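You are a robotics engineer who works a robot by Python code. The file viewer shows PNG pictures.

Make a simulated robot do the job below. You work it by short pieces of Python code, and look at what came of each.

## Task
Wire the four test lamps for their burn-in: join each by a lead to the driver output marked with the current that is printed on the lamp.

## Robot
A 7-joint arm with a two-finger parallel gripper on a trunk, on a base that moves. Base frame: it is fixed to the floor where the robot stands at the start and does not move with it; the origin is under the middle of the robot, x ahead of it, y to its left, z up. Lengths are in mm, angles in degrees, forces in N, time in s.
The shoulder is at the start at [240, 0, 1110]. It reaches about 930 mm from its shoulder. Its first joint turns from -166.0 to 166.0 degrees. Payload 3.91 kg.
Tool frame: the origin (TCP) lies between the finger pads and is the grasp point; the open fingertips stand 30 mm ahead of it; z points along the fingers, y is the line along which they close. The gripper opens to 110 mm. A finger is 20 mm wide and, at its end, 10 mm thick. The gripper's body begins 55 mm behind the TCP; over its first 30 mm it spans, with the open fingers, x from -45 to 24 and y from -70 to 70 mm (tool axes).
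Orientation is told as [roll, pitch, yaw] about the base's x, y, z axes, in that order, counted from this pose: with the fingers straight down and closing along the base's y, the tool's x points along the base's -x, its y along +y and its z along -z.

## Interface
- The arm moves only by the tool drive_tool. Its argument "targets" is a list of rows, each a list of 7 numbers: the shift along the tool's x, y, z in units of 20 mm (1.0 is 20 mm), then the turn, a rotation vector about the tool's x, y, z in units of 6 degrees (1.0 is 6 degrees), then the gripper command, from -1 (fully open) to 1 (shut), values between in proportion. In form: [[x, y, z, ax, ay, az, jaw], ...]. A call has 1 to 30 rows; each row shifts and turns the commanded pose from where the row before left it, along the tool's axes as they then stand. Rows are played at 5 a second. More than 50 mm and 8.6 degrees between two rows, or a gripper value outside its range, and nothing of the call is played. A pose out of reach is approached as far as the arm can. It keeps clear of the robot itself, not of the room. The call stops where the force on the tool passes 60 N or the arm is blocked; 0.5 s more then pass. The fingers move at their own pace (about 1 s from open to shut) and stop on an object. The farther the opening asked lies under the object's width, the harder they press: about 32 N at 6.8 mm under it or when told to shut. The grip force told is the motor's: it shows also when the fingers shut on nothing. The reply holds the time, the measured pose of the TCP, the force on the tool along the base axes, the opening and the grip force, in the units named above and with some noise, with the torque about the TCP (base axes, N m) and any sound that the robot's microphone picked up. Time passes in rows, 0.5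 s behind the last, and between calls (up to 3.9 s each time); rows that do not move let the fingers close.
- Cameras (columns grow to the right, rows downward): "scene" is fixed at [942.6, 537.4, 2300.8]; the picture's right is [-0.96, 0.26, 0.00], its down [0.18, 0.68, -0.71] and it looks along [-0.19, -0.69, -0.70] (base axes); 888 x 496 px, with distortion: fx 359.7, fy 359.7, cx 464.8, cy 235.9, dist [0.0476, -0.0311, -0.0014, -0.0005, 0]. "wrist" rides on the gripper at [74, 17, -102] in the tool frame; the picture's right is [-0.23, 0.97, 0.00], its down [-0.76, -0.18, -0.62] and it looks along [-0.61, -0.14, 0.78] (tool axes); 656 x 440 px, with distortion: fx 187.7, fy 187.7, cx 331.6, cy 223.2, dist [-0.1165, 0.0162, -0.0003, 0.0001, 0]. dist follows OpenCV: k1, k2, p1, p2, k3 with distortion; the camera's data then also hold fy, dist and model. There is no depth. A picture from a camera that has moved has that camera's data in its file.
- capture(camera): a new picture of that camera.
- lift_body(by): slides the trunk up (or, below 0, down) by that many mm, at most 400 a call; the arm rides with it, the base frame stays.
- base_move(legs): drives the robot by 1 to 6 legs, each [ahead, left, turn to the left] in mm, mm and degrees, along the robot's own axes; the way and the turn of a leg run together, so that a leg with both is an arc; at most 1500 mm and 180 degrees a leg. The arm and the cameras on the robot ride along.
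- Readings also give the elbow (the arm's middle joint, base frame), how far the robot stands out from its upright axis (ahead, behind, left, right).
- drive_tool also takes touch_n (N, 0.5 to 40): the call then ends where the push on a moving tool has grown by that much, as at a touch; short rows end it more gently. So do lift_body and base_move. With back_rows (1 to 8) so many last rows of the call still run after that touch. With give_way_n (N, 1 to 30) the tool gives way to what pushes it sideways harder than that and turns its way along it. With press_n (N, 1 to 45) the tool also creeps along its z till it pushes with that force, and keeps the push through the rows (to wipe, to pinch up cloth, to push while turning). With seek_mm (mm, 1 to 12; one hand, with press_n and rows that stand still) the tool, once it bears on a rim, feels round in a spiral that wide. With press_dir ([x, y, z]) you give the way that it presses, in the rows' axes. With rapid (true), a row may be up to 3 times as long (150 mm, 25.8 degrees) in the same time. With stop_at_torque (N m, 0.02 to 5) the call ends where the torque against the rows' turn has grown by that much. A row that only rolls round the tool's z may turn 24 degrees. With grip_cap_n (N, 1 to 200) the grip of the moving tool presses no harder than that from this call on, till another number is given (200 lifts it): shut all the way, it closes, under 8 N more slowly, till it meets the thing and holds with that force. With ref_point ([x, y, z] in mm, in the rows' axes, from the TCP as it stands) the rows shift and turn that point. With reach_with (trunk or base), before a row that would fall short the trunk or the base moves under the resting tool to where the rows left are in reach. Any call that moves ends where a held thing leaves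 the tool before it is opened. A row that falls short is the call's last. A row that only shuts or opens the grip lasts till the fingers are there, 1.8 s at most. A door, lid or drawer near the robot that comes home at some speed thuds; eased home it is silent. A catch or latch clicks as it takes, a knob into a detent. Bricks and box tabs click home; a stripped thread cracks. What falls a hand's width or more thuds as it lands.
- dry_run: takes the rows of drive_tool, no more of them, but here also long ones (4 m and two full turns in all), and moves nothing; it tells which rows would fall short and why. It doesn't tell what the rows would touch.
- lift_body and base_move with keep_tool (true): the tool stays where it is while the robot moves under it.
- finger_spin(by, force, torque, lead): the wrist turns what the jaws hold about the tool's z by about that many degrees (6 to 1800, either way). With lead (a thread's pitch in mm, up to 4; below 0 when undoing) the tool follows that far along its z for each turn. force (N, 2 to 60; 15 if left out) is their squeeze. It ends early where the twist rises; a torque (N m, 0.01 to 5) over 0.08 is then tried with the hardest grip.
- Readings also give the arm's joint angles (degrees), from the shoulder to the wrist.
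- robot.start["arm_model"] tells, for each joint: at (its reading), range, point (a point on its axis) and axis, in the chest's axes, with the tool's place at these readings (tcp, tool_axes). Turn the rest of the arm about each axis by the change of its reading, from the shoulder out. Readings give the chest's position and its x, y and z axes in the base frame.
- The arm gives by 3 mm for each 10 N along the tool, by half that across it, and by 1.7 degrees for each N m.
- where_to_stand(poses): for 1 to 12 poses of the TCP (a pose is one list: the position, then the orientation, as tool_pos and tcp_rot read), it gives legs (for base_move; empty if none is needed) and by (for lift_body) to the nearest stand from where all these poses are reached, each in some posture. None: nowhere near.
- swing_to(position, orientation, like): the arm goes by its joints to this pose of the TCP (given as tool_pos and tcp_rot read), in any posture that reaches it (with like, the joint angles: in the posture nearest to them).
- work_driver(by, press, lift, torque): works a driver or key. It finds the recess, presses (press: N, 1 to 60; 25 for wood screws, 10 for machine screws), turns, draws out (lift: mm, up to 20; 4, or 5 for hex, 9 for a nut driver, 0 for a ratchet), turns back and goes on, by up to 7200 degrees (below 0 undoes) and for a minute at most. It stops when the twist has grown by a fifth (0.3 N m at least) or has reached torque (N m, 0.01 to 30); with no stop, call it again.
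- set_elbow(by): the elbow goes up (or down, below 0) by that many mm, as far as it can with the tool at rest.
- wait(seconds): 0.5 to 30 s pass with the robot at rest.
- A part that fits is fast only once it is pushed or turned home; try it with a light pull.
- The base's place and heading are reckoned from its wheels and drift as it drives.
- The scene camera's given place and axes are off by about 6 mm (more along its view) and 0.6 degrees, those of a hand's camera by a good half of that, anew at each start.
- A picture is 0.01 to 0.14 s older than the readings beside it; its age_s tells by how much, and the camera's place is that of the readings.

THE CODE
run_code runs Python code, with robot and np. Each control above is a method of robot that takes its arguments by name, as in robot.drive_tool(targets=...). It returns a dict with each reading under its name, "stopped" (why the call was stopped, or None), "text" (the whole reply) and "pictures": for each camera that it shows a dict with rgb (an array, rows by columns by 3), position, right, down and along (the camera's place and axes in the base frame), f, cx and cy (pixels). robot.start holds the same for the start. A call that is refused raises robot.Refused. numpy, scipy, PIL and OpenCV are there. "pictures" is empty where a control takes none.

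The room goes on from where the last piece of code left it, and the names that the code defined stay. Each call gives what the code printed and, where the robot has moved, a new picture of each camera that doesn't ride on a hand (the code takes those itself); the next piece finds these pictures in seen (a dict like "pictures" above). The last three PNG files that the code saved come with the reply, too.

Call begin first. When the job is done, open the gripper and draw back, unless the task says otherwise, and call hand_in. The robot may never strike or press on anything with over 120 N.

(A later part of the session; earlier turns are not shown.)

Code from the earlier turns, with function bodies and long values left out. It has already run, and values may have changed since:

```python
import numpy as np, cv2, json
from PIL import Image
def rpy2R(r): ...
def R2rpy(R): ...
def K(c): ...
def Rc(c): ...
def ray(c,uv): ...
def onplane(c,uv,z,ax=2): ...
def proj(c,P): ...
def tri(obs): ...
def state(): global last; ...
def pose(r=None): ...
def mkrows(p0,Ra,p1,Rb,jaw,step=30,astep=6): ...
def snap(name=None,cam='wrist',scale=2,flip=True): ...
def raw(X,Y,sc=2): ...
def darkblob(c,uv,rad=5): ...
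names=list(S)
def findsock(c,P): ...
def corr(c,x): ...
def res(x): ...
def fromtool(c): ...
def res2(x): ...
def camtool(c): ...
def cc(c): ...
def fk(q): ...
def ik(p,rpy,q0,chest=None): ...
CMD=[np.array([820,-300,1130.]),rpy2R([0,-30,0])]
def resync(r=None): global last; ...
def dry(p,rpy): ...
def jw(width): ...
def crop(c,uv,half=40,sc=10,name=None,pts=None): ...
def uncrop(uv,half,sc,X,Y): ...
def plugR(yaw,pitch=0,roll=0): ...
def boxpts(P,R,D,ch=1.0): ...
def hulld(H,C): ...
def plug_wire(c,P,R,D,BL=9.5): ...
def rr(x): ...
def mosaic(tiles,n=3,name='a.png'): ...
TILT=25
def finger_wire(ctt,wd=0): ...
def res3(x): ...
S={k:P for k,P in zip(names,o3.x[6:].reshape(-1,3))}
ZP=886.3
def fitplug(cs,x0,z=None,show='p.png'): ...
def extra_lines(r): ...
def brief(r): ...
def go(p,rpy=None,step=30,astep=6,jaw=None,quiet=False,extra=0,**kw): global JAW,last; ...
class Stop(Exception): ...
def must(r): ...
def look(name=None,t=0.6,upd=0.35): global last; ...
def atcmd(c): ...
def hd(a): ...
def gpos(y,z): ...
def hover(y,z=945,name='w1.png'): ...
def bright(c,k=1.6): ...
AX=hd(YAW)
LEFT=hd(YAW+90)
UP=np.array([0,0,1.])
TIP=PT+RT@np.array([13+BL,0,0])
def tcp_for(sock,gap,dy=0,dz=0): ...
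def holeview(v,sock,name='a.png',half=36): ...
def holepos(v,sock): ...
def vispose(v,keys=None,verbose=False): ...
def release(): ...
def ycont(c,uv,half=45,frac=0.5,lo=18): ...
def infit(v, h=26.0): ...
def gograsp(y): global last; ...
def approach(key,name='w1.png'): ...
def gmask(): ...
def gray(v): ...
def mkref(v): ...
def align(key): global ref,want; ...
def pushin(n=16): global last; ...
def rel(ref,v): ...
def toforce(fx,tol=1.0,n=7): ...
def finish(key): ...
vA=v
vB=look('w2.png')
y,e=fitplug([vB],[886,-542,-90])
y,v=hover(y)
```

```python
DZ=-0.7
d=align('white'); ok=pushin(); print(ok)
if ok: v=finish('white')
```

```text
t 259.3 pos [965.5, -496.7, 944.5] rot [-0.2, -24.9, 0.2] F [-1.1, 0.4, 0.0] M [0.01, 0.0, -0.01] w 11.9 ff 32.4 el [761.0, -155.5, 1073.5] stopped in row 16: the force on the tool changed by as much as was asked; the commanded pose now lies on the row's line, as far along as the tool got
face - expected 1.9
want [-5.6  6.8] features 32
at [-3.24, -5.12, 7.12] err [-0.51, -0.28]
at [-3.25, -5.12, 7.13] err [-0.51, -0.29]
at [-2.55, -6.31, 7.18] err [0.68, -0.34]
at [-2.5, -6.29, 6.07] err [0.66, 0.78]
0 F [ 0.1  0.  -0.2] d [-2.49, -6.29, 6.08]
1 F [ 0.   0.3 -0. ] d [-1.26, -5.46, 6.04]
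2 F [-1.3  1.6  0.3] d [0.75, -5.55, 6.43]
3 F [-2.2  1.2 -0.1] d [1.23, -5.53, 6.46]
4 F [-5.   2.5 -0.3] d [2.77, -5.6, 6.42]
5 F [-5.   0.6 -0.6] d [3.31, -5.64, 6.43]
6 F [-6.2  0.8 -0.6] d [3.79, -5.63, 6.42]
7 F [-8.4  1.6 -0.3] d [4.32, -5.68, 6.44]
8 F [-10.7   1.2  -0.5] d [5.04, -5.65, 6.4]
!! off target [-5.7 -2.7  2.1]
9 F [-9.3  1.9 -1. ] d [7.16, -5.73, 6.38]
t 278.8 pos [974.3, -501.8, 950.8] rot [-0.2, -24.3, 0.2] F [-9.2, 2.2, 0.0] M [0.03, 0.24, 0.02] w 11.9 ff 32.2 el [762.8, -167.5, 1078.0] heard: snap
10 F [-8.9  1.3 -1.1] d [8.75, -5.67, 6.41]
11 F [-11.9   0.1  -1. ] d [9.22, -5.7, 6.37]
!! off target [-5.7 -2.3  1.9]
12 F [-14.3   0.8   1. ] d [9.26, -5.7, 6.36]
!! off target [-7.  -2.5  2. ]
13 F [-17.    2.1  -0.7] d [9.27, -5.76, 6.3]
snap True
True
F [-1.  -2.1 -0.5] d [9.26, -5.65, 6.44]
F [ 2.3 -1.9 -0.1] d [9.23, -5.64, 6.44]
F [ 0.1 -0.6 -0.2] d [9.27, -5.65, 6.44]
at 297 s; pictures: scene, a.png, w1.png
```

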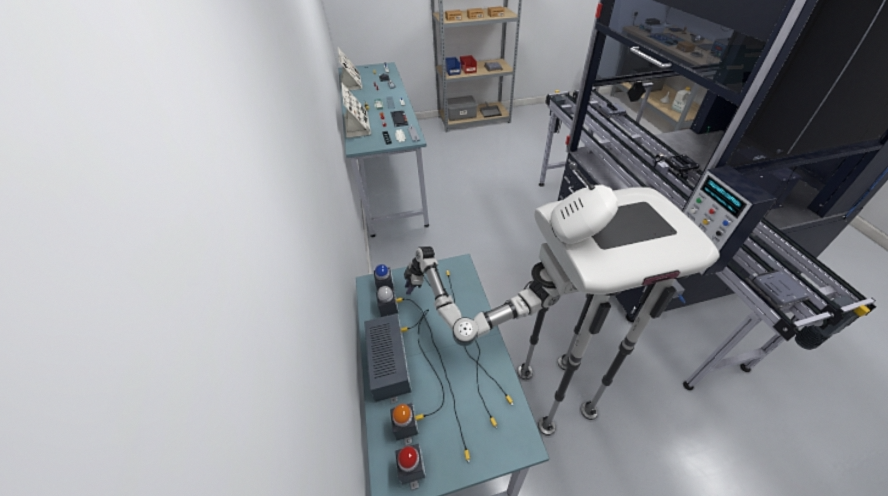

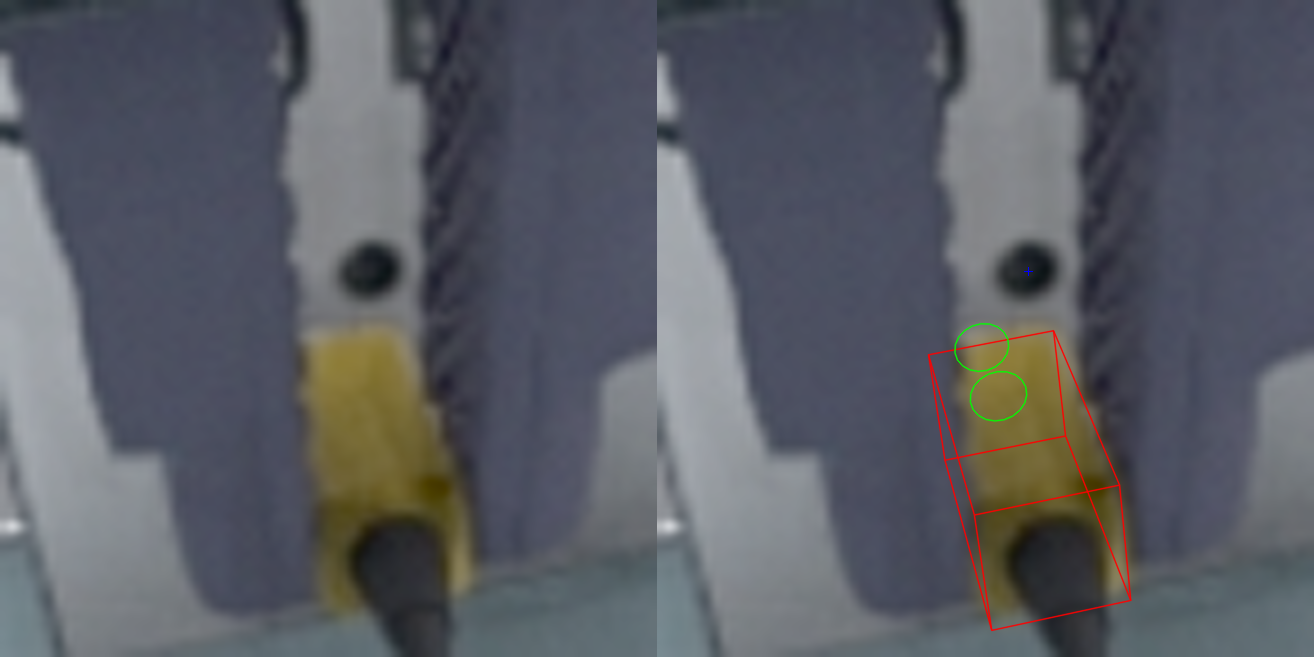

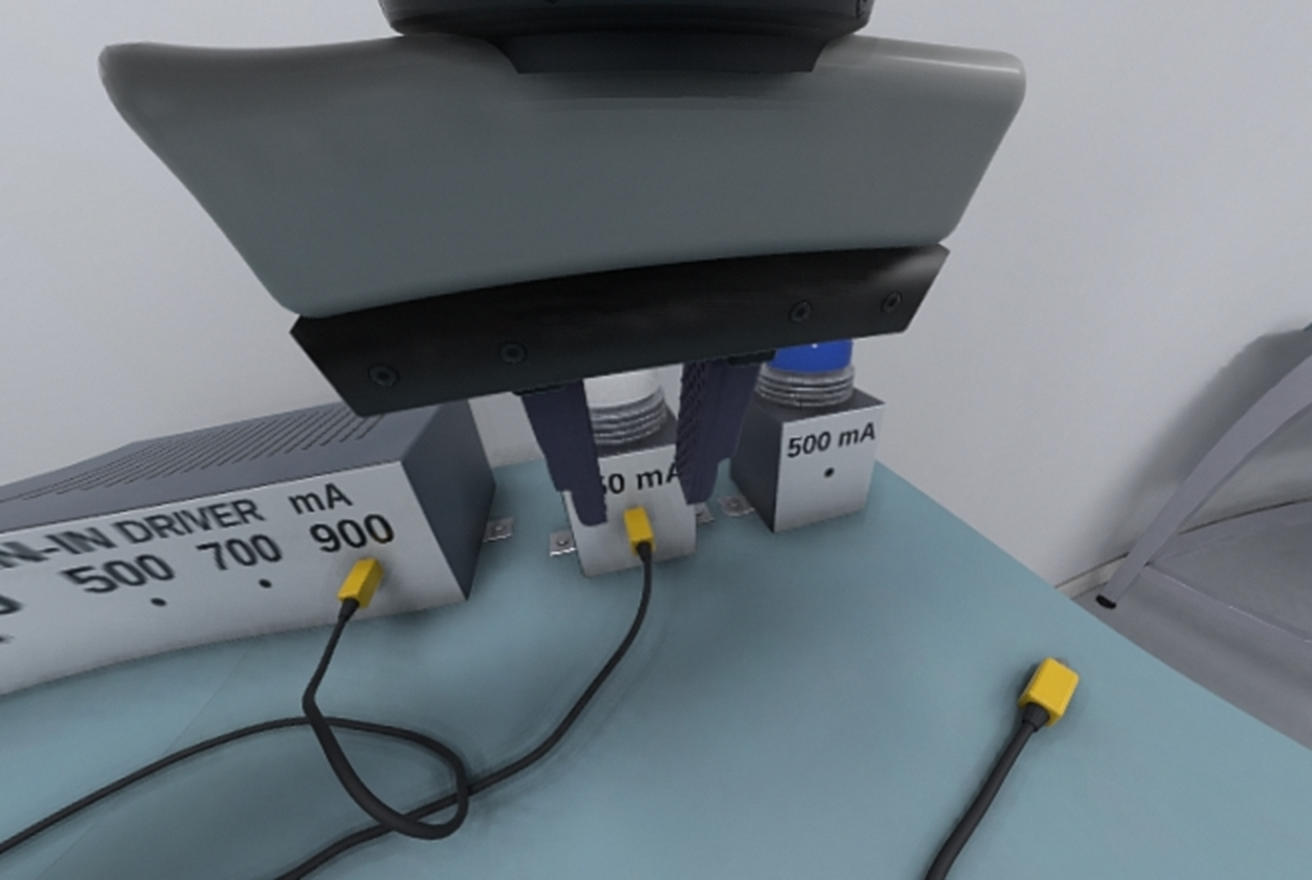

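```python
must(go([850,-300,1040],[0,-15,0],step=40,jaw=-1,quiet=True))
must(go([820,60,1040],[0,-5,45],step=40,quiet=True))
must(go([810,130,1020],[0,0,85],step=40))
v=look('w2.png')
P=onplane(seen['scene'],(467,456),ZP); print(P)
y,e=fitplug([v],[P[0],P[1],80]); print(y,e)
```

```text
t 303.5 pos [808.6, 129.1, 1020.6] rot [-0.1, -0.1, 85.2] F [0.6, -0.3, -0.2] M [-0.01, -0.01, -0.02] w 109.4 ff 0.0 el [453.1, 122.4, 1164.5]
[840.7 192.7 886.3]
[849.2 180.2  87.7] 0.11703618646060931
at 304 s; pictures: scene, w2.png, p.png
```

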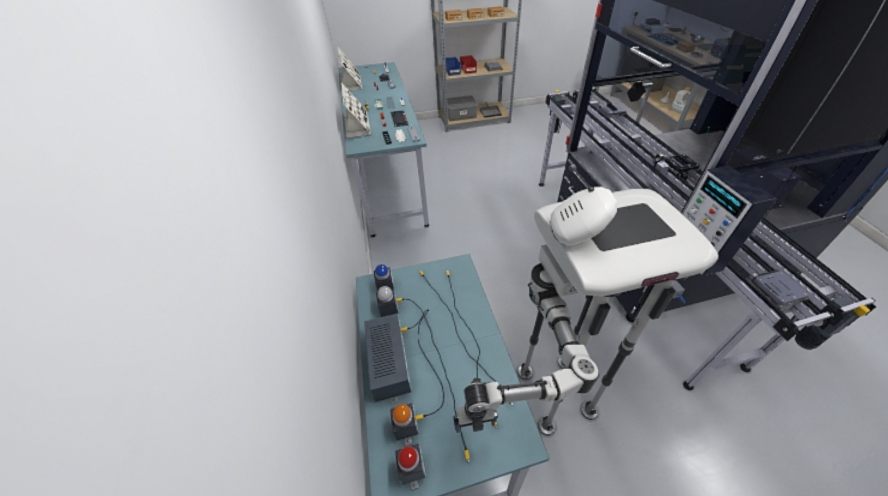

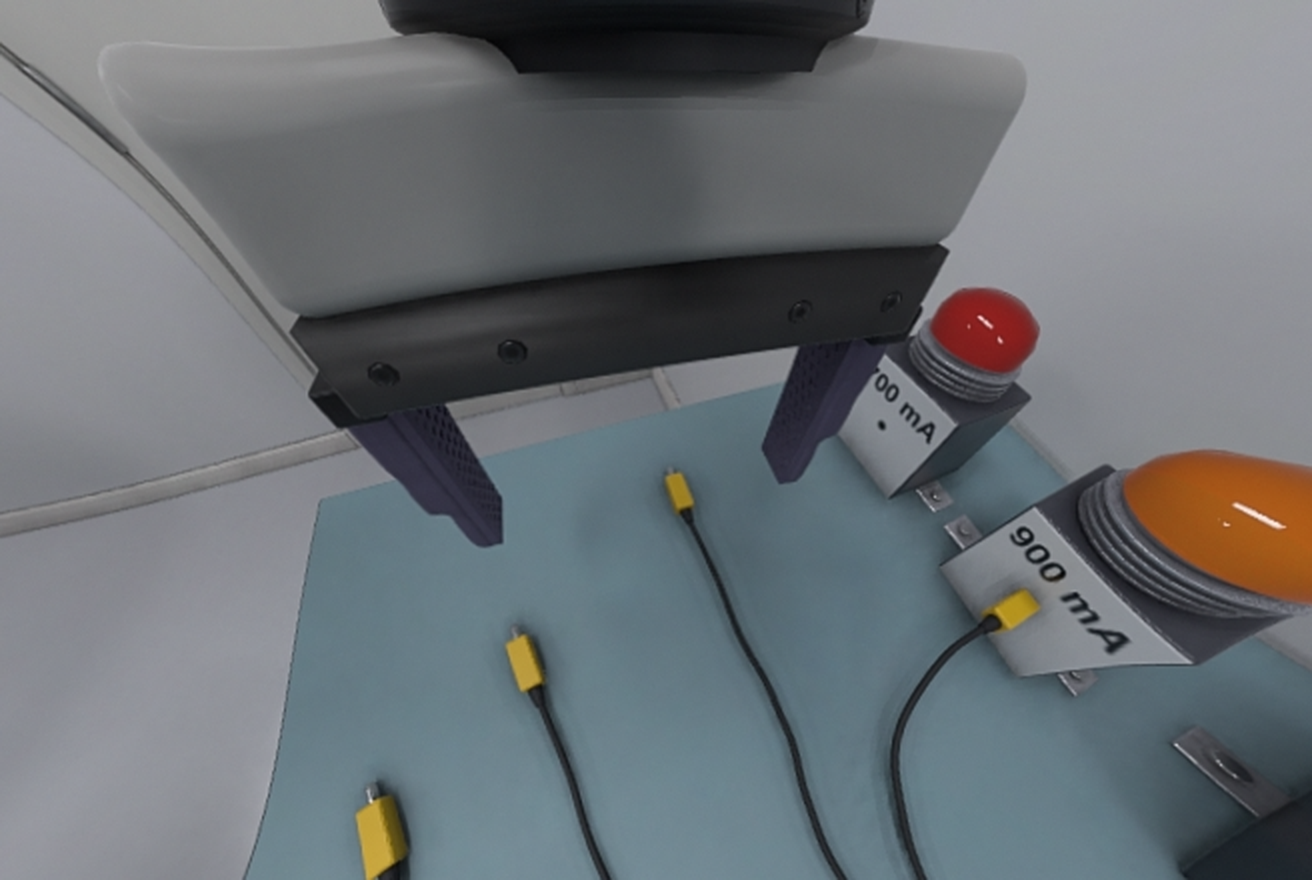

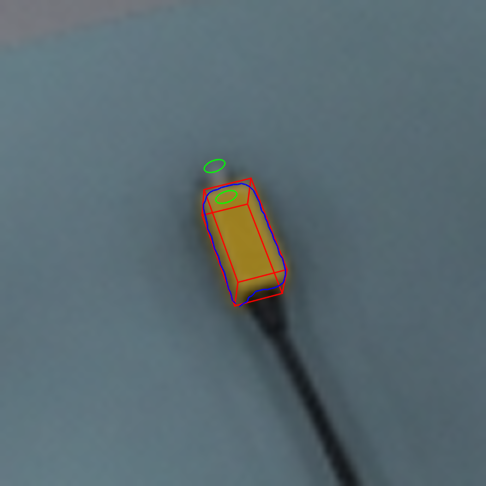

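```python
must(go(gpos(y,1000),[0,-TILT,y[2]],jaw=jw(36),quiet=True))
y,v=hover(y)
G=gograsp(y)
Image.open('a.png').save('g.png')
must(go([865,110,990],[0,-TILT,70],step=20,astep=5,quiet=True))
must(go([870,0,990],[0,-TILT,35],step=20,astep=5,quiet=True))
must(go([890,-110,980],[0,-TILT,0],step=20,astep=5))
va=approach('d350')
```

```text
t 306.2 pos [849.7, 165.3, 945.8] rot [0.1, -25.2, 87.7] F [-0.1, -0.1, 0.5] M [0.03, 0.01, 0.07] w 36.2 ff 0.0 el [486.2, 118.8, 1147.3]
plug [849.  178.4  88.1] 0.21
plug [849.2 180.3  88.5] 0.35
t 311.3 pos [846.8, 165.5, 913.1] rot [0.1, -25.0, 88.3] F [-0.1, 0.1, 0.4] M [-0.01, 0.0, 0.0] w 36.2 ff 0.2 el [488.3, 119.0, 1126.3] stopped in row 7: the force on the tool changed by as much as was asked; the commanded pose now lies on the row's line, as far along as the tool got
table touch z 912.4
in hand [11.34, -1.57, -0.06]
in hand [15.31, 0.77, 0.16]
in hand [14.27, 0.98, 0.45]
t 317.6 pos [849.3, 164.6, 911.5] rot [-0.1, -25.1, 88.4] F [0.44, 0.0, 0.12] M [-0.04, 0.0, 0.01] w 11.8 ff 32.0 el [491.2, 120.7, 1126.5]
t 319.4 pos [849.9, 162.8, 952.3] rot [-0.1, -25.2, 88.2] F [0.25, 0.13, 0.01] M [-0.01, 0.03, 0.0] w 11.8 ff 31.8 el [486.3, 119.4, 1146.2]
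t 324.3 pos [889.9, -110.1, 980.5] rot [-0.1, -25.2, -0.1] F [0.5, -0.8, -0.2] M [0.01, 0.02, -0.01] w 11.8 ff 32.1 el [519.4, 111.7, 1126.6]
t 327.3 pos [950.1, -126.8, 944.4] rot [-0.3, -25.1, 0.6] F [0.18, 0.12, -0.25] M [-0.01, -0.01, 0.0] w 11.8 ff 32.1 el [574.3, 90.7, 1104.8]
hole (array([ 999.8, -130.5,  925. ]), array([336.7, 223.3])) [ 999.8 -130.6  925. ]
at 327 s; pictures: scene, g.png, w1.png, a.png
```

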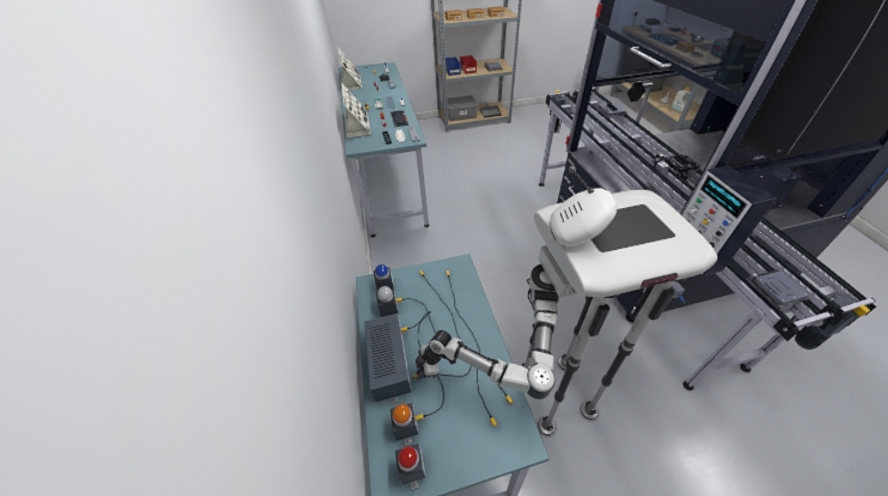

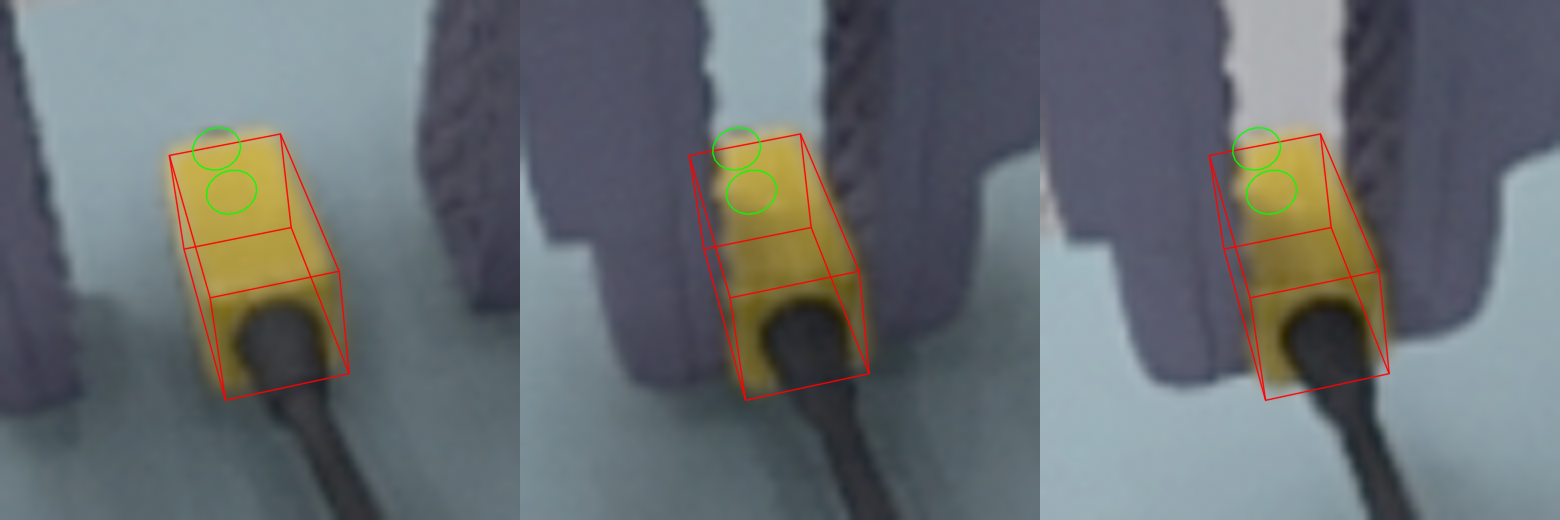

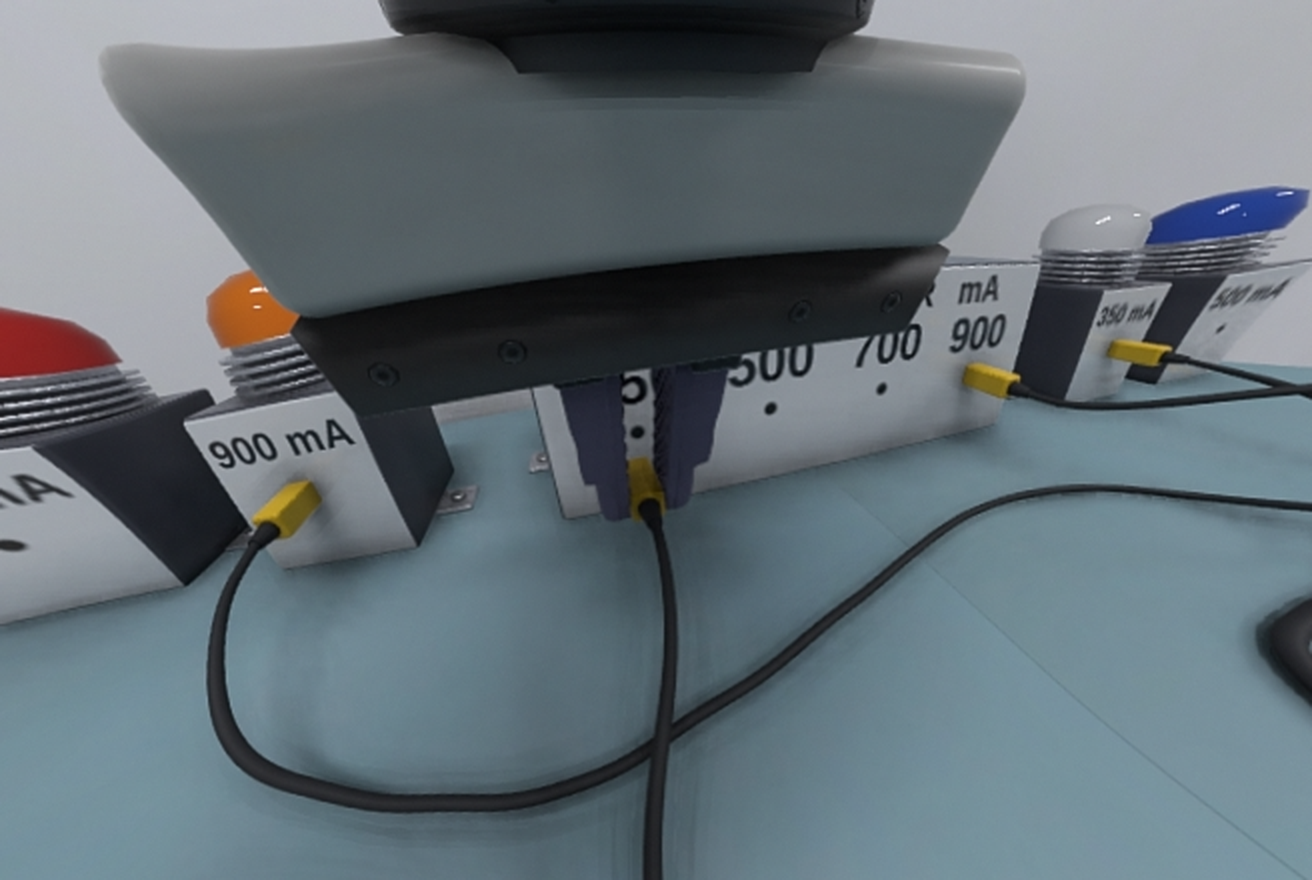

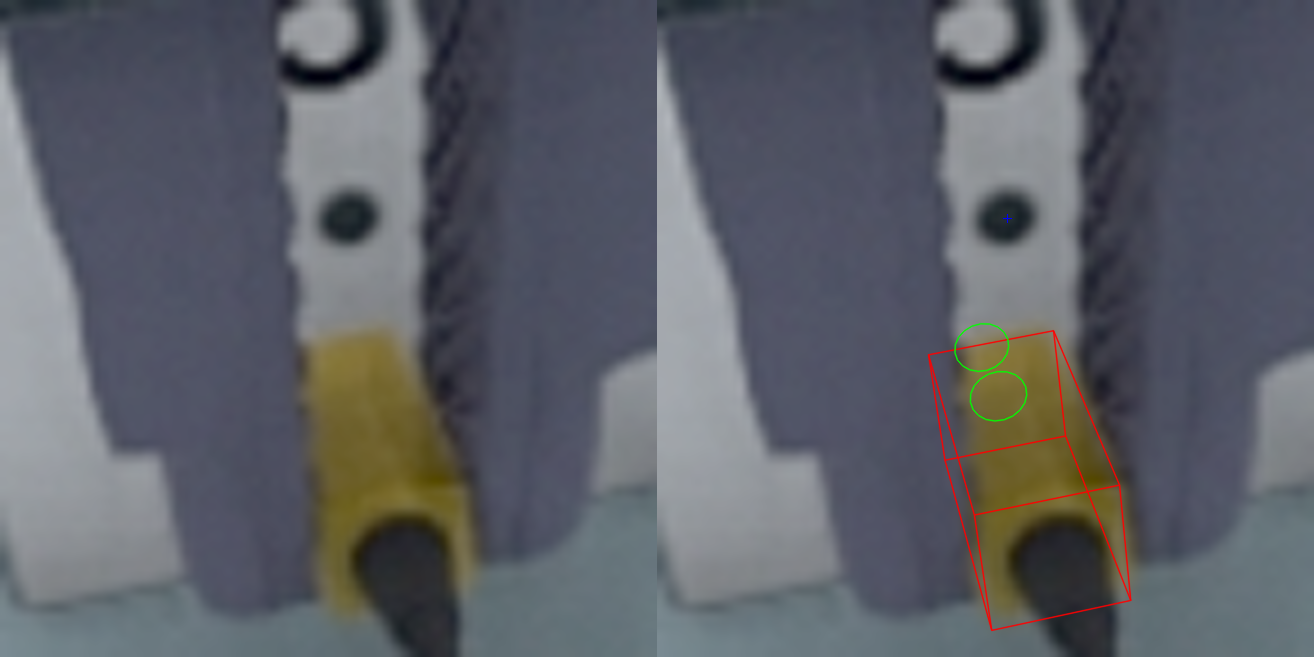

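```python
DZ=-0.85
d=align('d350'); ok=pushin(); print(ok)
if ok: v=finish('d350')
```

```text
t 331.1 pos [965.0, -126.2, 944.3] rot [-0.3, -25.1, 0.7] F [-1.1, -0.3, 0.0] M [0.02, 0.0, 0.01] w 11.8 ff 32.1 el [581.5, 84.5, 1104.3] stopped in row 16: the force on the tool changed by as much as was asked; the commanded pose now lies on the row's line, as far along as the tool got
face - expected 1.3
want [-5.6  5.8] features 47
at [-3.46, -5.08, 6.43] err [-0.56, -0.65]
at [-3.45, -5.06, 5.34] err [-0.58, 0.45]
at [-2.75, -6.29, 5.28] err [0.65, 0.51]
at [-2.48, -5.31, 6.23] err [-0.33, -0.45]
0 F [-0.2 -0.  -0.3] d [-2.48, -5.35, 6.21]
1 F [-0.2 -0.1 -0.1] d [-0.88, -4.66, 5.93]
2 F [-0.6 -2.3 -0.1] d [-0.02, -5.8, 5.76]
3 F [-2.1 -2.6 -0.7] d [1.12, -5.85, 5.76]
4 F [-3.7 -1.8 -0.3] d [2.41, -5.87, 5.76]
5 F [-5.  -1.  -0.3] d [3.29, -5.91, 5.76]
6 F [-5.7 -1.9 -0.1] d [3.51, -5.91, 5.75]
7 F [-8.2  0.2 -0.2] d [4.2, -5.94, 5.73]
8 F [-10.4  -1.1  -0.6] d [5.21, -5.94, 5.75]
9 F [-8.5 -0.3 -0.7] d [7.33, -5.92, 5.74]
t 350.5 pos [973.5, -132.2, 950.4] rot [-0.1, -24.6, 0.6] F [-8.5, 0.6, 0.3] M [0.05, 0.23, 0.03] w 11.8 ff 32.6 el [591.5, 77.5, 1107.1] heard: snap
10 F [-9.3  0.6 -0.5] d [8.18, -5.93, 5.72]
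11 F [-11.1  -0.4  -0.8] d [9.34, -5.95, 5.7]
!! off target [-6.2  2.2  1.5]
12 F [-15.3  -0.    0.8] d [9.36, -5.94, 5.68]
!! off target [-7.5  2.1  1.5]
13 F [-21.    1.4  -0.4] d [9.36, -5.93, 5.64]
snap True
True
F [ 1.1  3.6 -0.4] d [9.29, -5.93, 5.74]
F [ 3.1  1.9 -0.2] d [9.31, -5.96, 5.76]
F [-0.2 -2.6  0.2] d [9.32, -5.95, 5.75]
at 372 s; pictures: scene, a.png, w1.png
```

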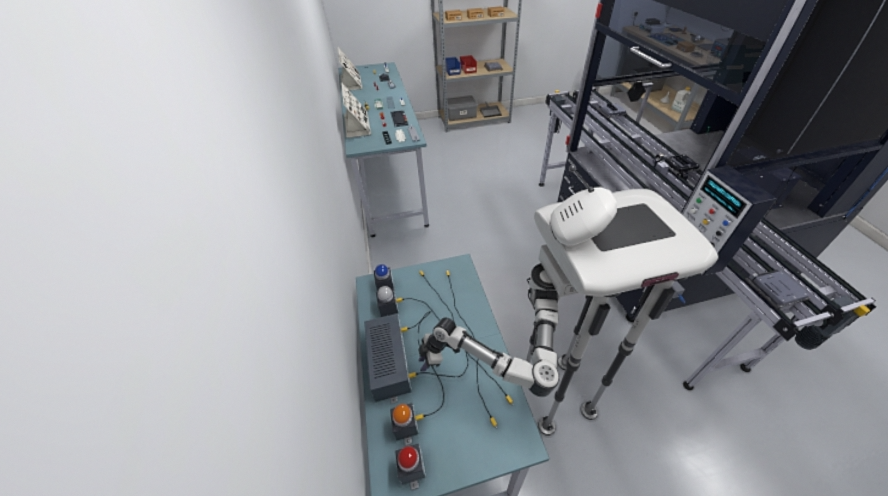

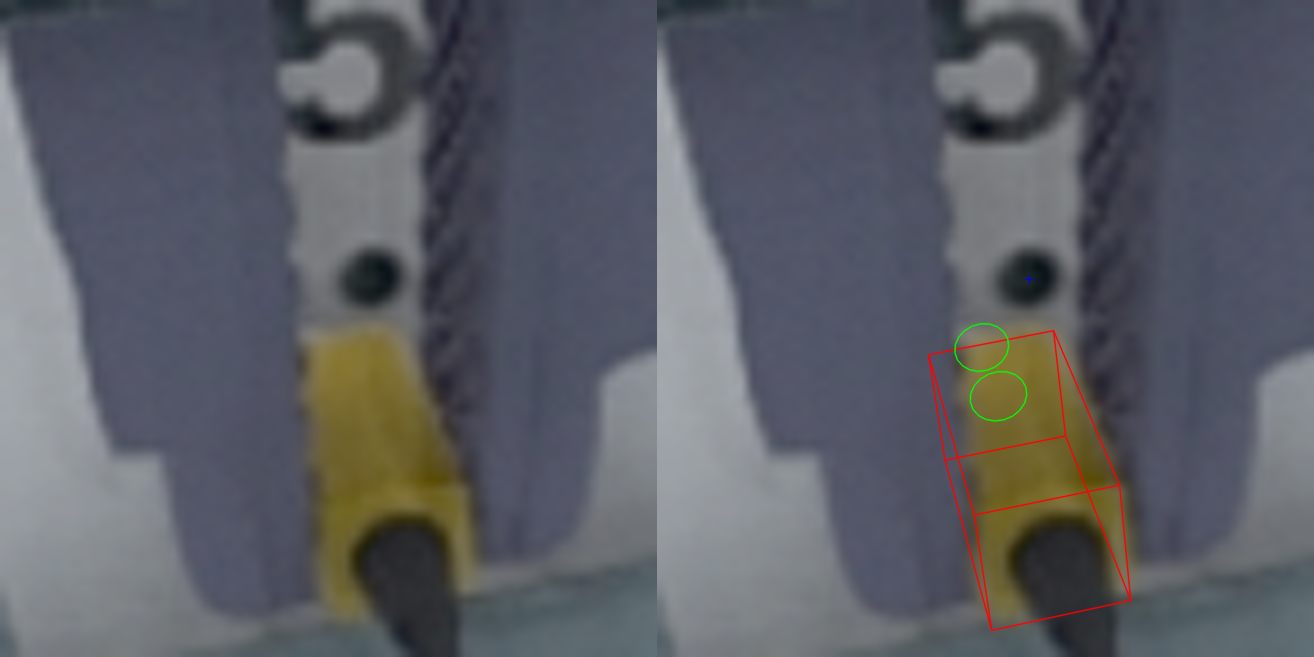

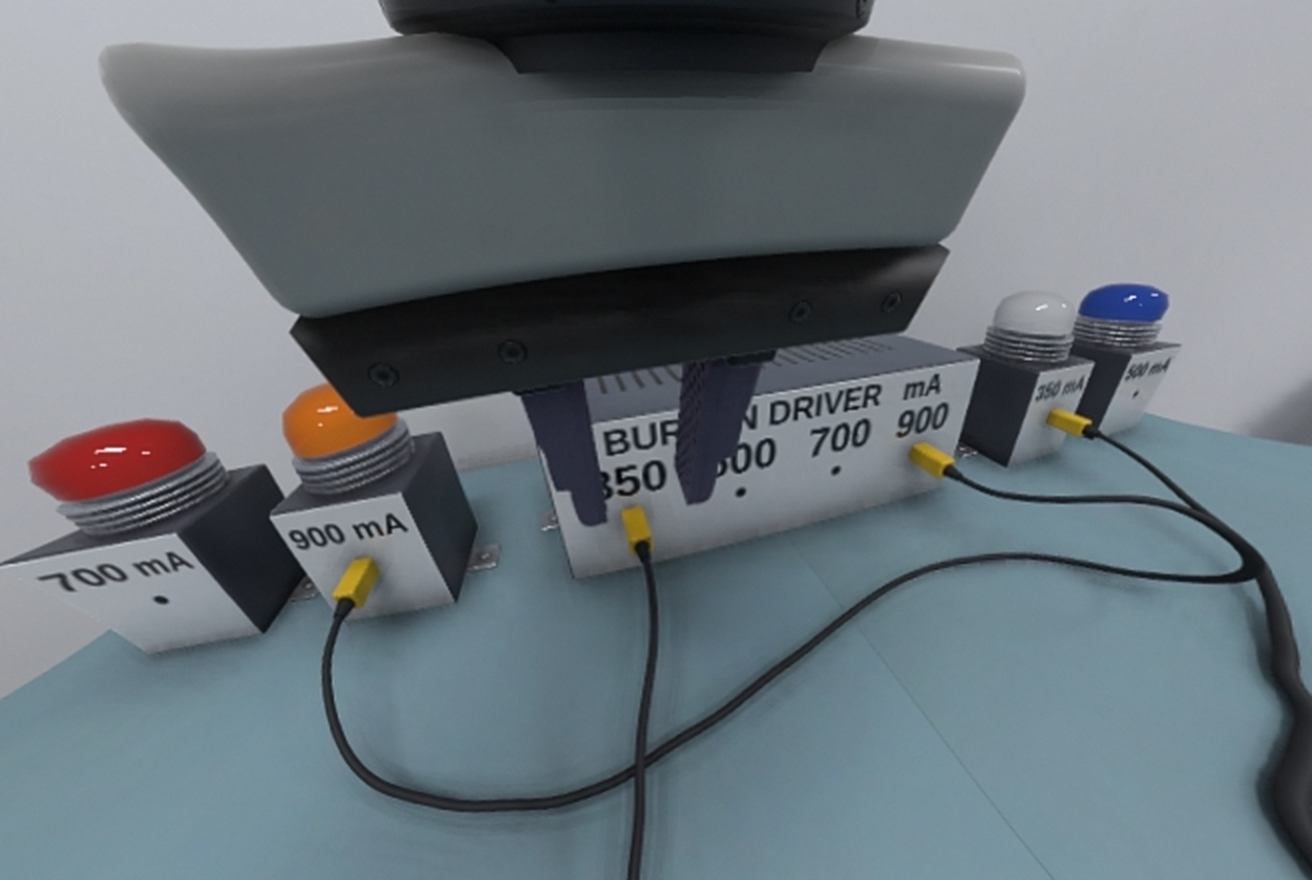

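```python
must(go([860,-200,1120],[0,10,0],step=40,jaw=-1))
v=look('w2.png')
def ortho(v,x0=560,x1=1010,y0=-740,y1=280,z=882,res=0.8,name='o.png'):
    c=cc(v); X,Y=np.meshgrid(np.arange(x1,x0,-res),np.arange(y1,y0,-res),indexing='ij')
    P=np.stack([X,Y,np.full_like(X,z)],-1).reshape(-1,3); q=(P-c['position'])@Rc(c).T
    xn,yn=q[:,0]/q[:,2],q[:,1]/q[:,2]; r2=xn**2+yn**2; k1,k2,p1,p2,_=c['dist']; f=1+k1*r2+k2*r2**2
    u=(xn*f+2*p1*xn*yn+p2*(r2+2*xn**2))*c['f']+c['cx']; w_=(yn*f+p1*(r2+2*yn**2)+2*p2*xn*yn)*c['fy']+c['cy']; u[q[:,2]<1]=-9
    im=cv2.remap(c['rgb'],u.reshape(X.shape).astype(np.float32),w_.reshape(X.shape).astype(np.float32),cv2.INTER_CUBIC)
    Image.fromarray(im).save(name)
ortho(v)
```

```text
t 374.1 pos [859.7, -200.9, 1122.8] rot [0.0, 9.9, 0.0] F [0.5, 0.5, 0.7] M [-0.01, -0.01, 0.01] w 110.0 ff 0.1 el [628.5, 29.4, 1239.9]
at 375 s; pictures: scene, w2.png, o.png
```

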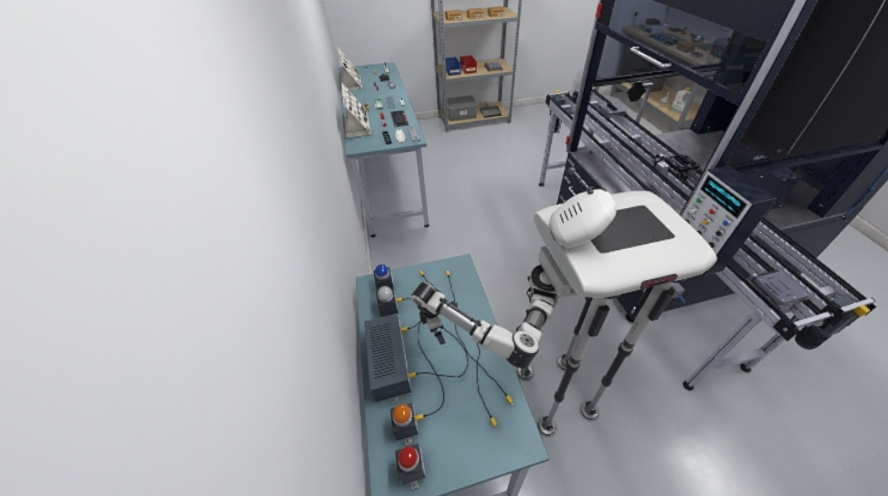

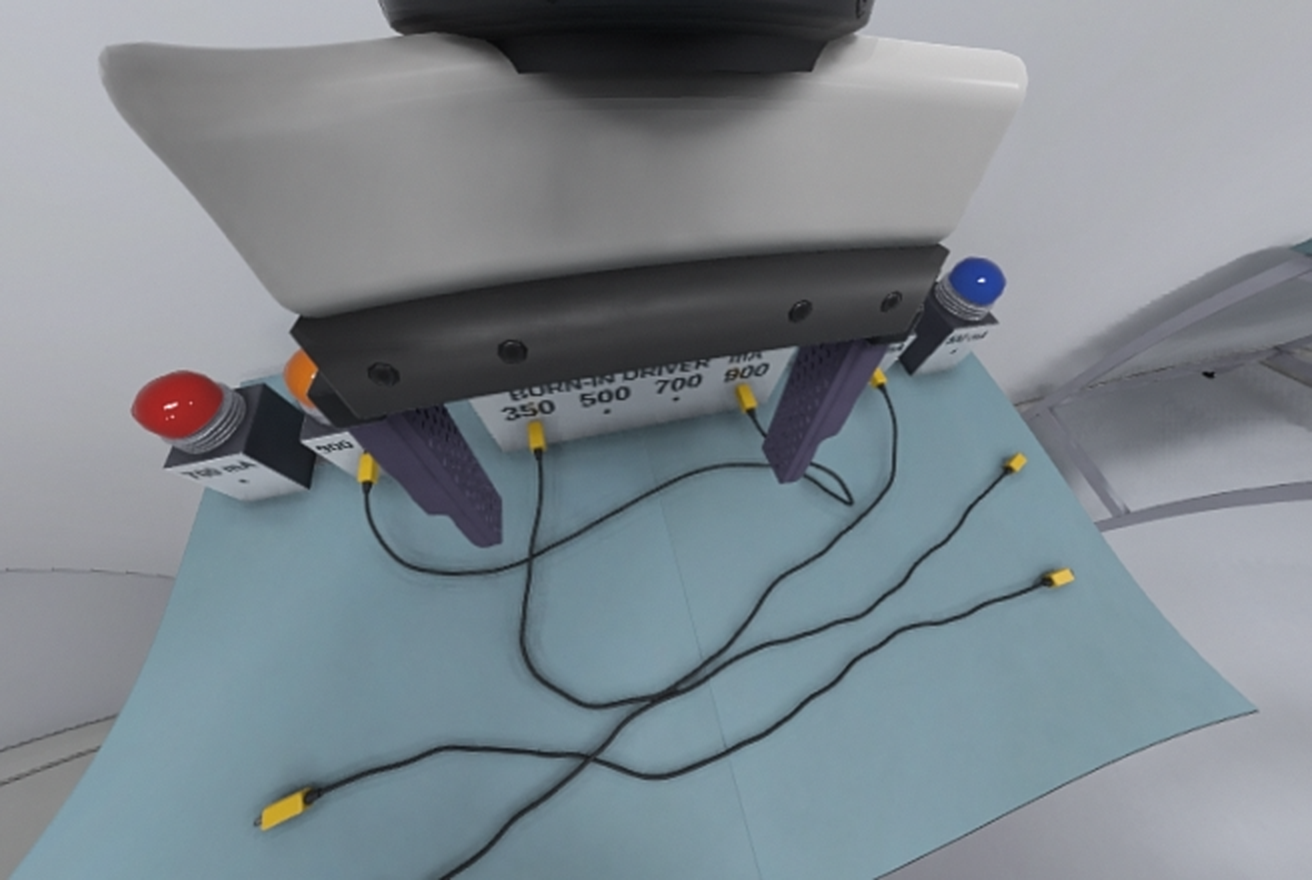

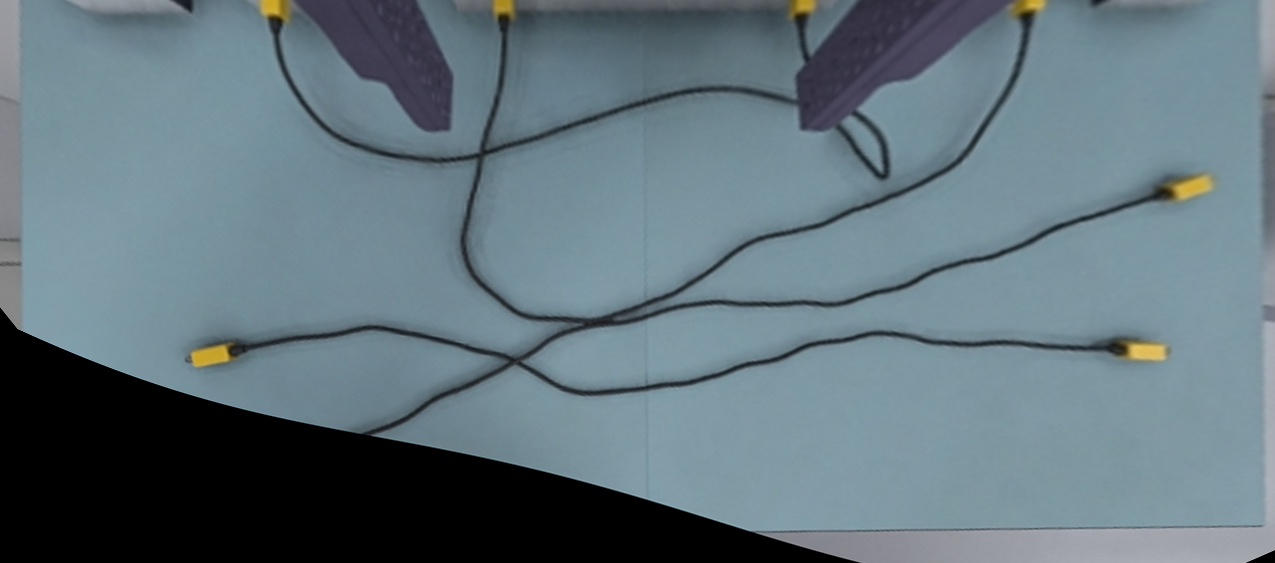

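```python
y=np.array([859.2,-665.5,-71.])
must(go([830,-560,1040],[0,-TILT,-35],step=40,jaw=jw(36),quiet=True))
must(go(gpos(y,1000),[0,-TILT,y[2]],quiet=True))
y,v=hover(y)
G=gograsp(y)
Image.open('a.png').save('g.png')
must(go([880,-645,958],[0,-TILT,-35],step=15,astep=5,quiet=True))
S['blue'][0]=1001.5
va=approach('blue')
```

```text
t 380.0 pos [855.1, -650.8, 945.4] rot [0.1, -24.8, -70.8] F [-0.4, -0.1, 0.6] M [-0.01, 0.02, -0.02] w 36.0 ff 0.1 el [771.7, -213.9, 1133.5]
plug [ 859.  -666.1  -71. ] 0.3
plug [ 859.5 -665.2  -70.3] 0.4
t 385.2 pos [855.1, -653.0, 910.6] rot [-0.1, -25.2, -70.7] F [-0.1, 0.7, -0.1] M [-0.02, 0.0, -0.02] w 36.0 ff 0.0 el [771.5, -214.9, 1110.1] stopped in row 7: the force on the tool changed by as much as was asked; the commanded pose now lies on the row's line, as far along as the tool got
table touch z 911.1
in hand [12.55, 0.08, 1.18]
in hand [14.48, 0.61, 0.78]
t 390.2 pos [853.7, -651.0, 911.2] rot [-0.2, -25.2, -70.7] F [-0.25, -0.14, 0.37] M [-0.02, 0.01, 0.03] w 12.0 ff 32.8 el [771.8, -213.8, 1111.1]
t 392.0 pos [853.4, -651.1, 952.4] rot [-0.2, -25.2, -70.7] F [0.28, -0.15, -0.04] M [-0.01, 0.02, 0.03] w 11.9 ff 32.4 el [773.5, -212.4, 1129.1]
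t 397.9 pos [954.1, -631.0, 943.5] rot [0.0, -25.0, 0.3] F [-0.06, 0.13, -0.36] M [0.0, -0.04, -0.05] w 12.0 ff 31.7 el [770.4, -284.2, 1143.2]
hole (array([1001.5, -635.3,  926.3]), array([337.2, 224.8])) [1001.5 -636.   925. ]
at 398 s; pictures: scene, g.png, w1.png, a.png
```

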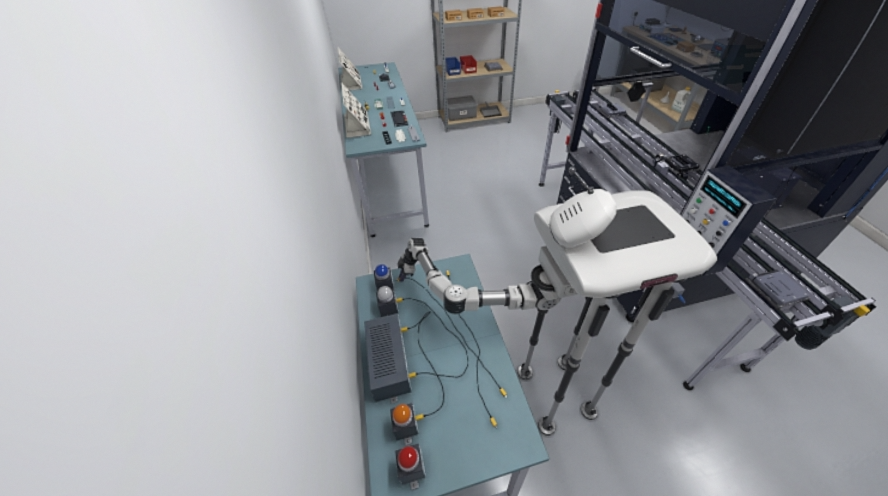

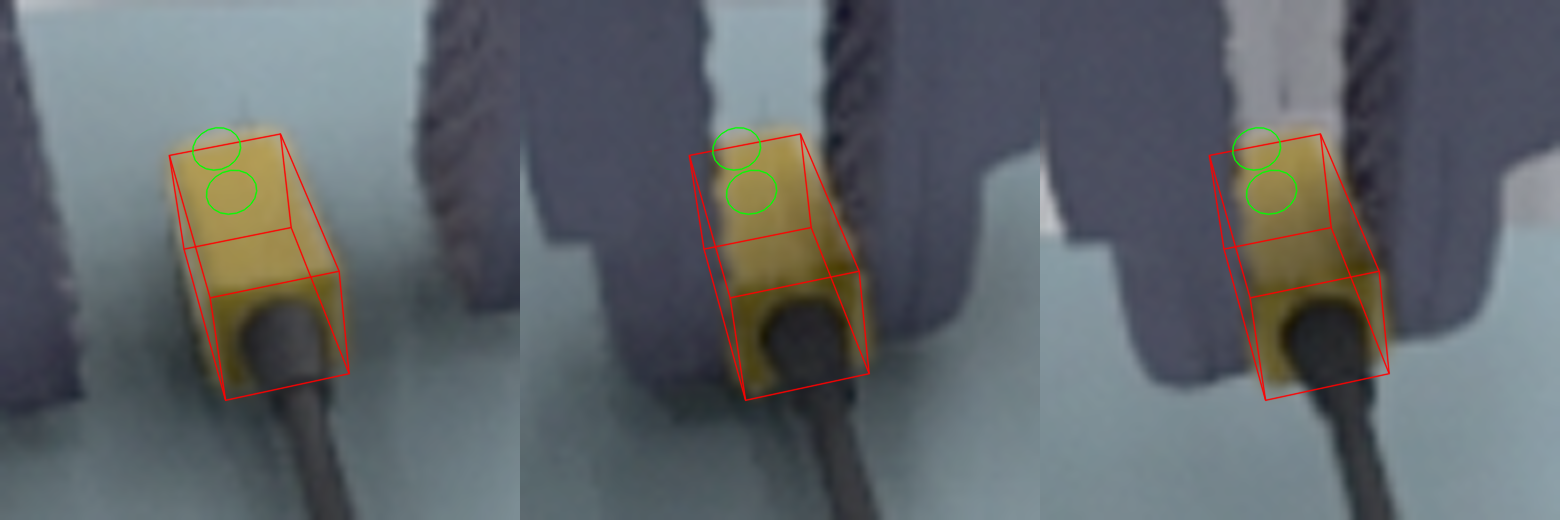

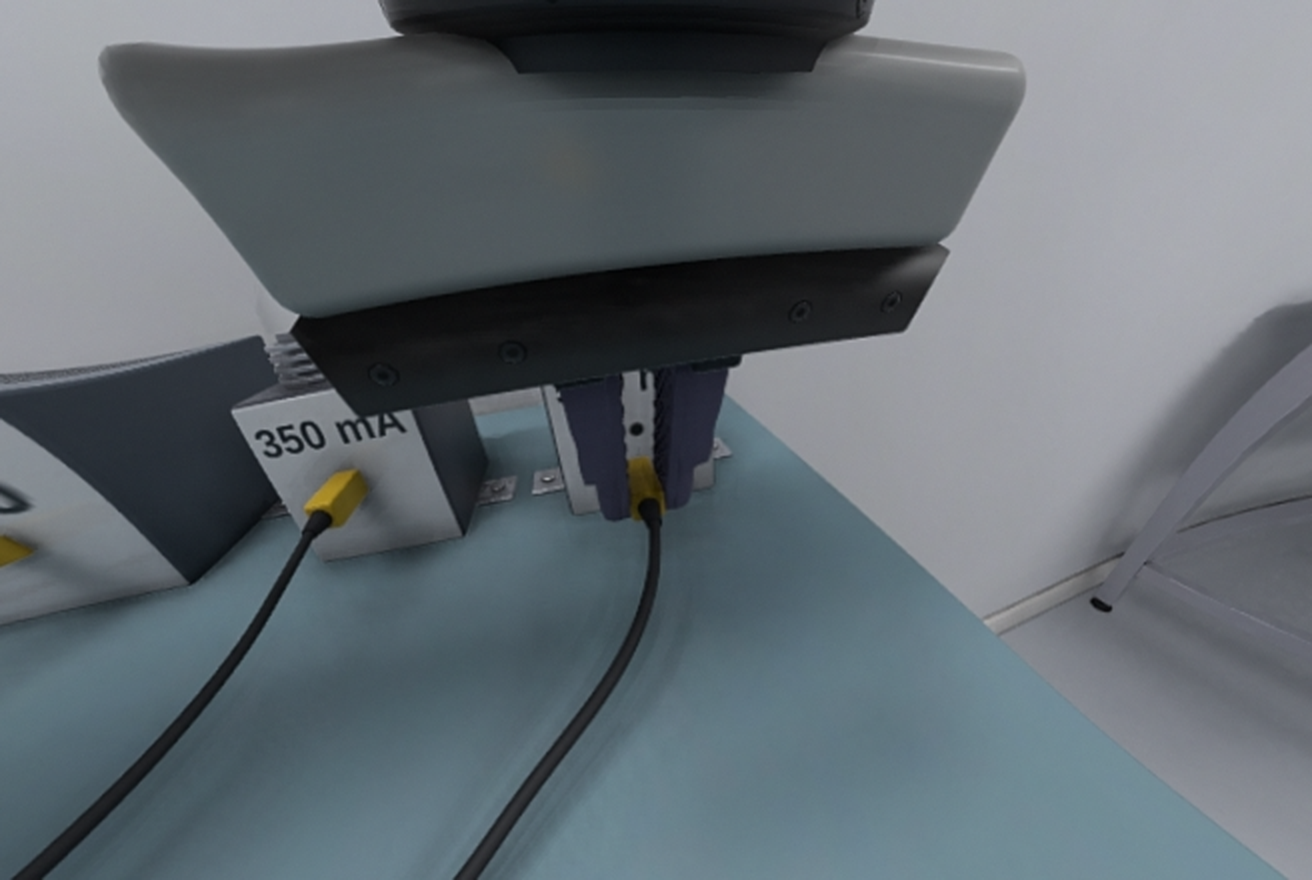

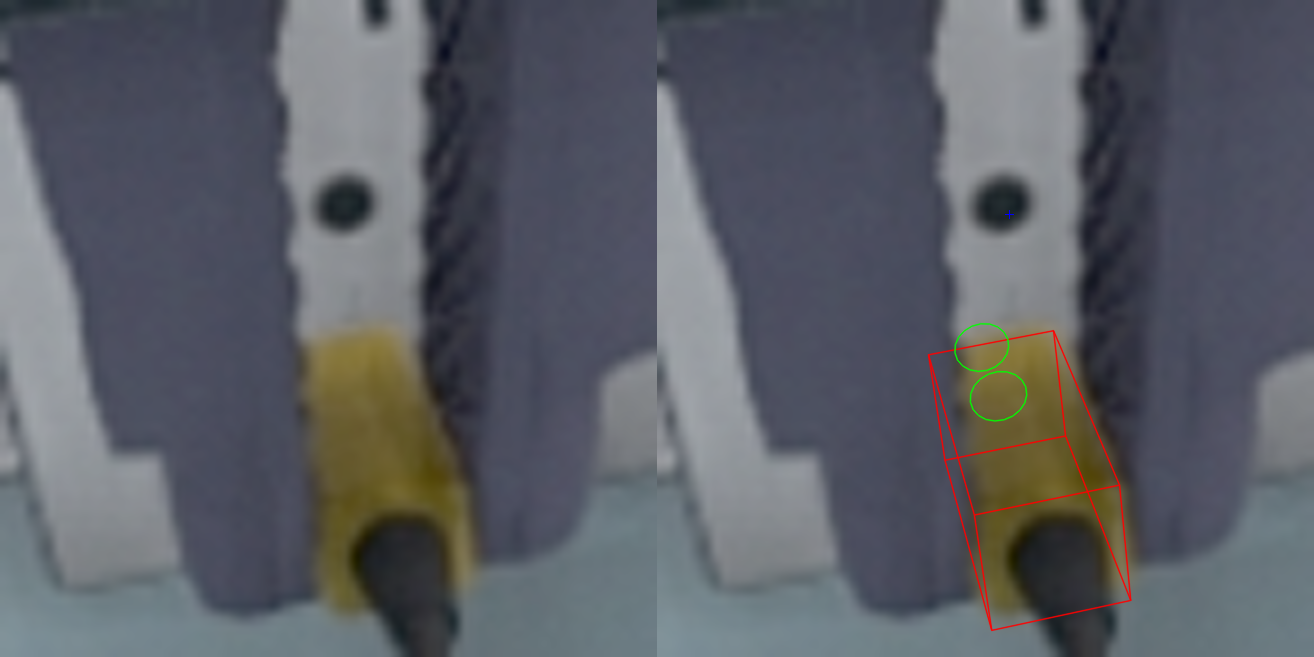

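```python
def align(key):
    global ref,want
    pre=(CMD[0].copy(),CMD[1].copy())
    r=go(CMD[0]+AX*19,step=1,touch_n=2)
    if not r['stopped']: raise Stop('no touch')
    CMD[0]=pre[0]+AX*((CMD[0]-pre[0])@AX); CMD[1]=pre[1]
    vb=look(upd=0); tip=CMD[0]+CMD[1]@TIP
    print('face - expected',round((tip-S[key])@AX,1))
    H,b=holepos(vb,S[key]); c=cc(atcmd(vb)); dd=ray(c,b); H=c['position']+dd*((tip-c['position'])@AX)/(dd@AX)
    want=np.array([(H-tip)@LEFT-0.25,(H-tip)[2]+DZ]); ref=mkref(vb); print('want',want,'features',len(ref['P2']))
    holeview(vb,H,'a.png')
    if abs(want[0]+6)>4 or abs(want[1]-7.5)>4.5: raise Stop('odd hole place')
    must(go(CMD[0]-3*AX,quiet=True))
    must(go(CMD[0]+want[0]*LEFT+want[1]*UP,step=4,extra=1,quiet=True))
    for i in range(3):
        v=look(upd=0,t=0.5); d=rel(ref,v); e=want-d[1:]; print('at',np.round(d,2).tolist(),'err',np.round(e,2).tolist())
        if np.abs(e).max()<0.7 or i==2: break
        if np.abs(e).max()>3: raise Stop('tracking off')
        must(go(CMD[0]+0.6*(e[0]*LEFT+e[1]*UP),extra=1,quiet=True))
    return d
d=align('blue'); ok=pushin(); print(ok)
```

```text
t 401.8 pos [967.8, -632.8, 943.9] rot [0.0, -25.0, 0.3] F [-0.5, -0.4, -0.1] M [0.0, 0.0, -0.02] w 11.9 ff 32.0 el [771.6, -290.3, 1139.4] stopped in row 17: the force on the tool changed by as much as was asked; the commanded pose now lies on the row's line, as far along as the tool got
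face - expected 2.2
want [-5.9  6.8] features 24
at [-3.2, -5.67, 6.57] err [-0.27, 0.18]
0 F [-0.   0.1  0.1] d [-3.21, -5.63, 6.56]
1 F [-0.1  0.4 -0.4] d [-1.19, -5.99, 6.38]
2 F [-1.3  0.9  1.8] d [-0.2, -6.14, 6.75]
3 F [-1.9  1.2  0.1] d [0.71, -6.14, 6.87]
4 F [-4.2  1.8 -0.3] d [1.85, -6.23, 6.92]
5 F [-6.1  1.2 -0.2] d [3.32, -6.06, 6.76]
6 F [-7.8  1.4 -0.5] d [3.58, -6.11, 6.89]
7 F [-9.4  0.8 -0.6] d [4.77, -5.9, 6.58]
8 F [-10.9   0.7  -0.7] d [5.49, -5.88, 6.67]
9 F [-9.1  0.5 -0.6] d [7.54, -5.86, 6.6]
t 418.5 pos [975.9, -637.4, 951.6] rot [-0.1, -24.5, 0.2] F [-9.6, 1.0, -1.7] M [0.03, 0.21, -0.02] w 11.9 ff 32.2 el [765.4, -296.2, 1139.1] heard: snap
10 F [-8.8  0.7 -0.9] d [8.25, -5.85, 6.59]
11 F [-8.5  0.1  0.9] d [8.28, -6.17, 6.76]
!! off target [-5.9 -1.3  1.5]
12 F [-12.9   2.2  -0.8] d [8.47, -6.3, 7.01]
!! off target [-7.6 -2.2  2.1]
13 F [-15.6   2.1  -1. ] d [8.91, -6.14, 6.81]
!! off target [-9.1 -2.4  2.2]
14 F [-18.5   1.   -1.4] d [9.44, -5.94, 6.59]
snap True
True
at 424 s; pictures: scene, a.png
```

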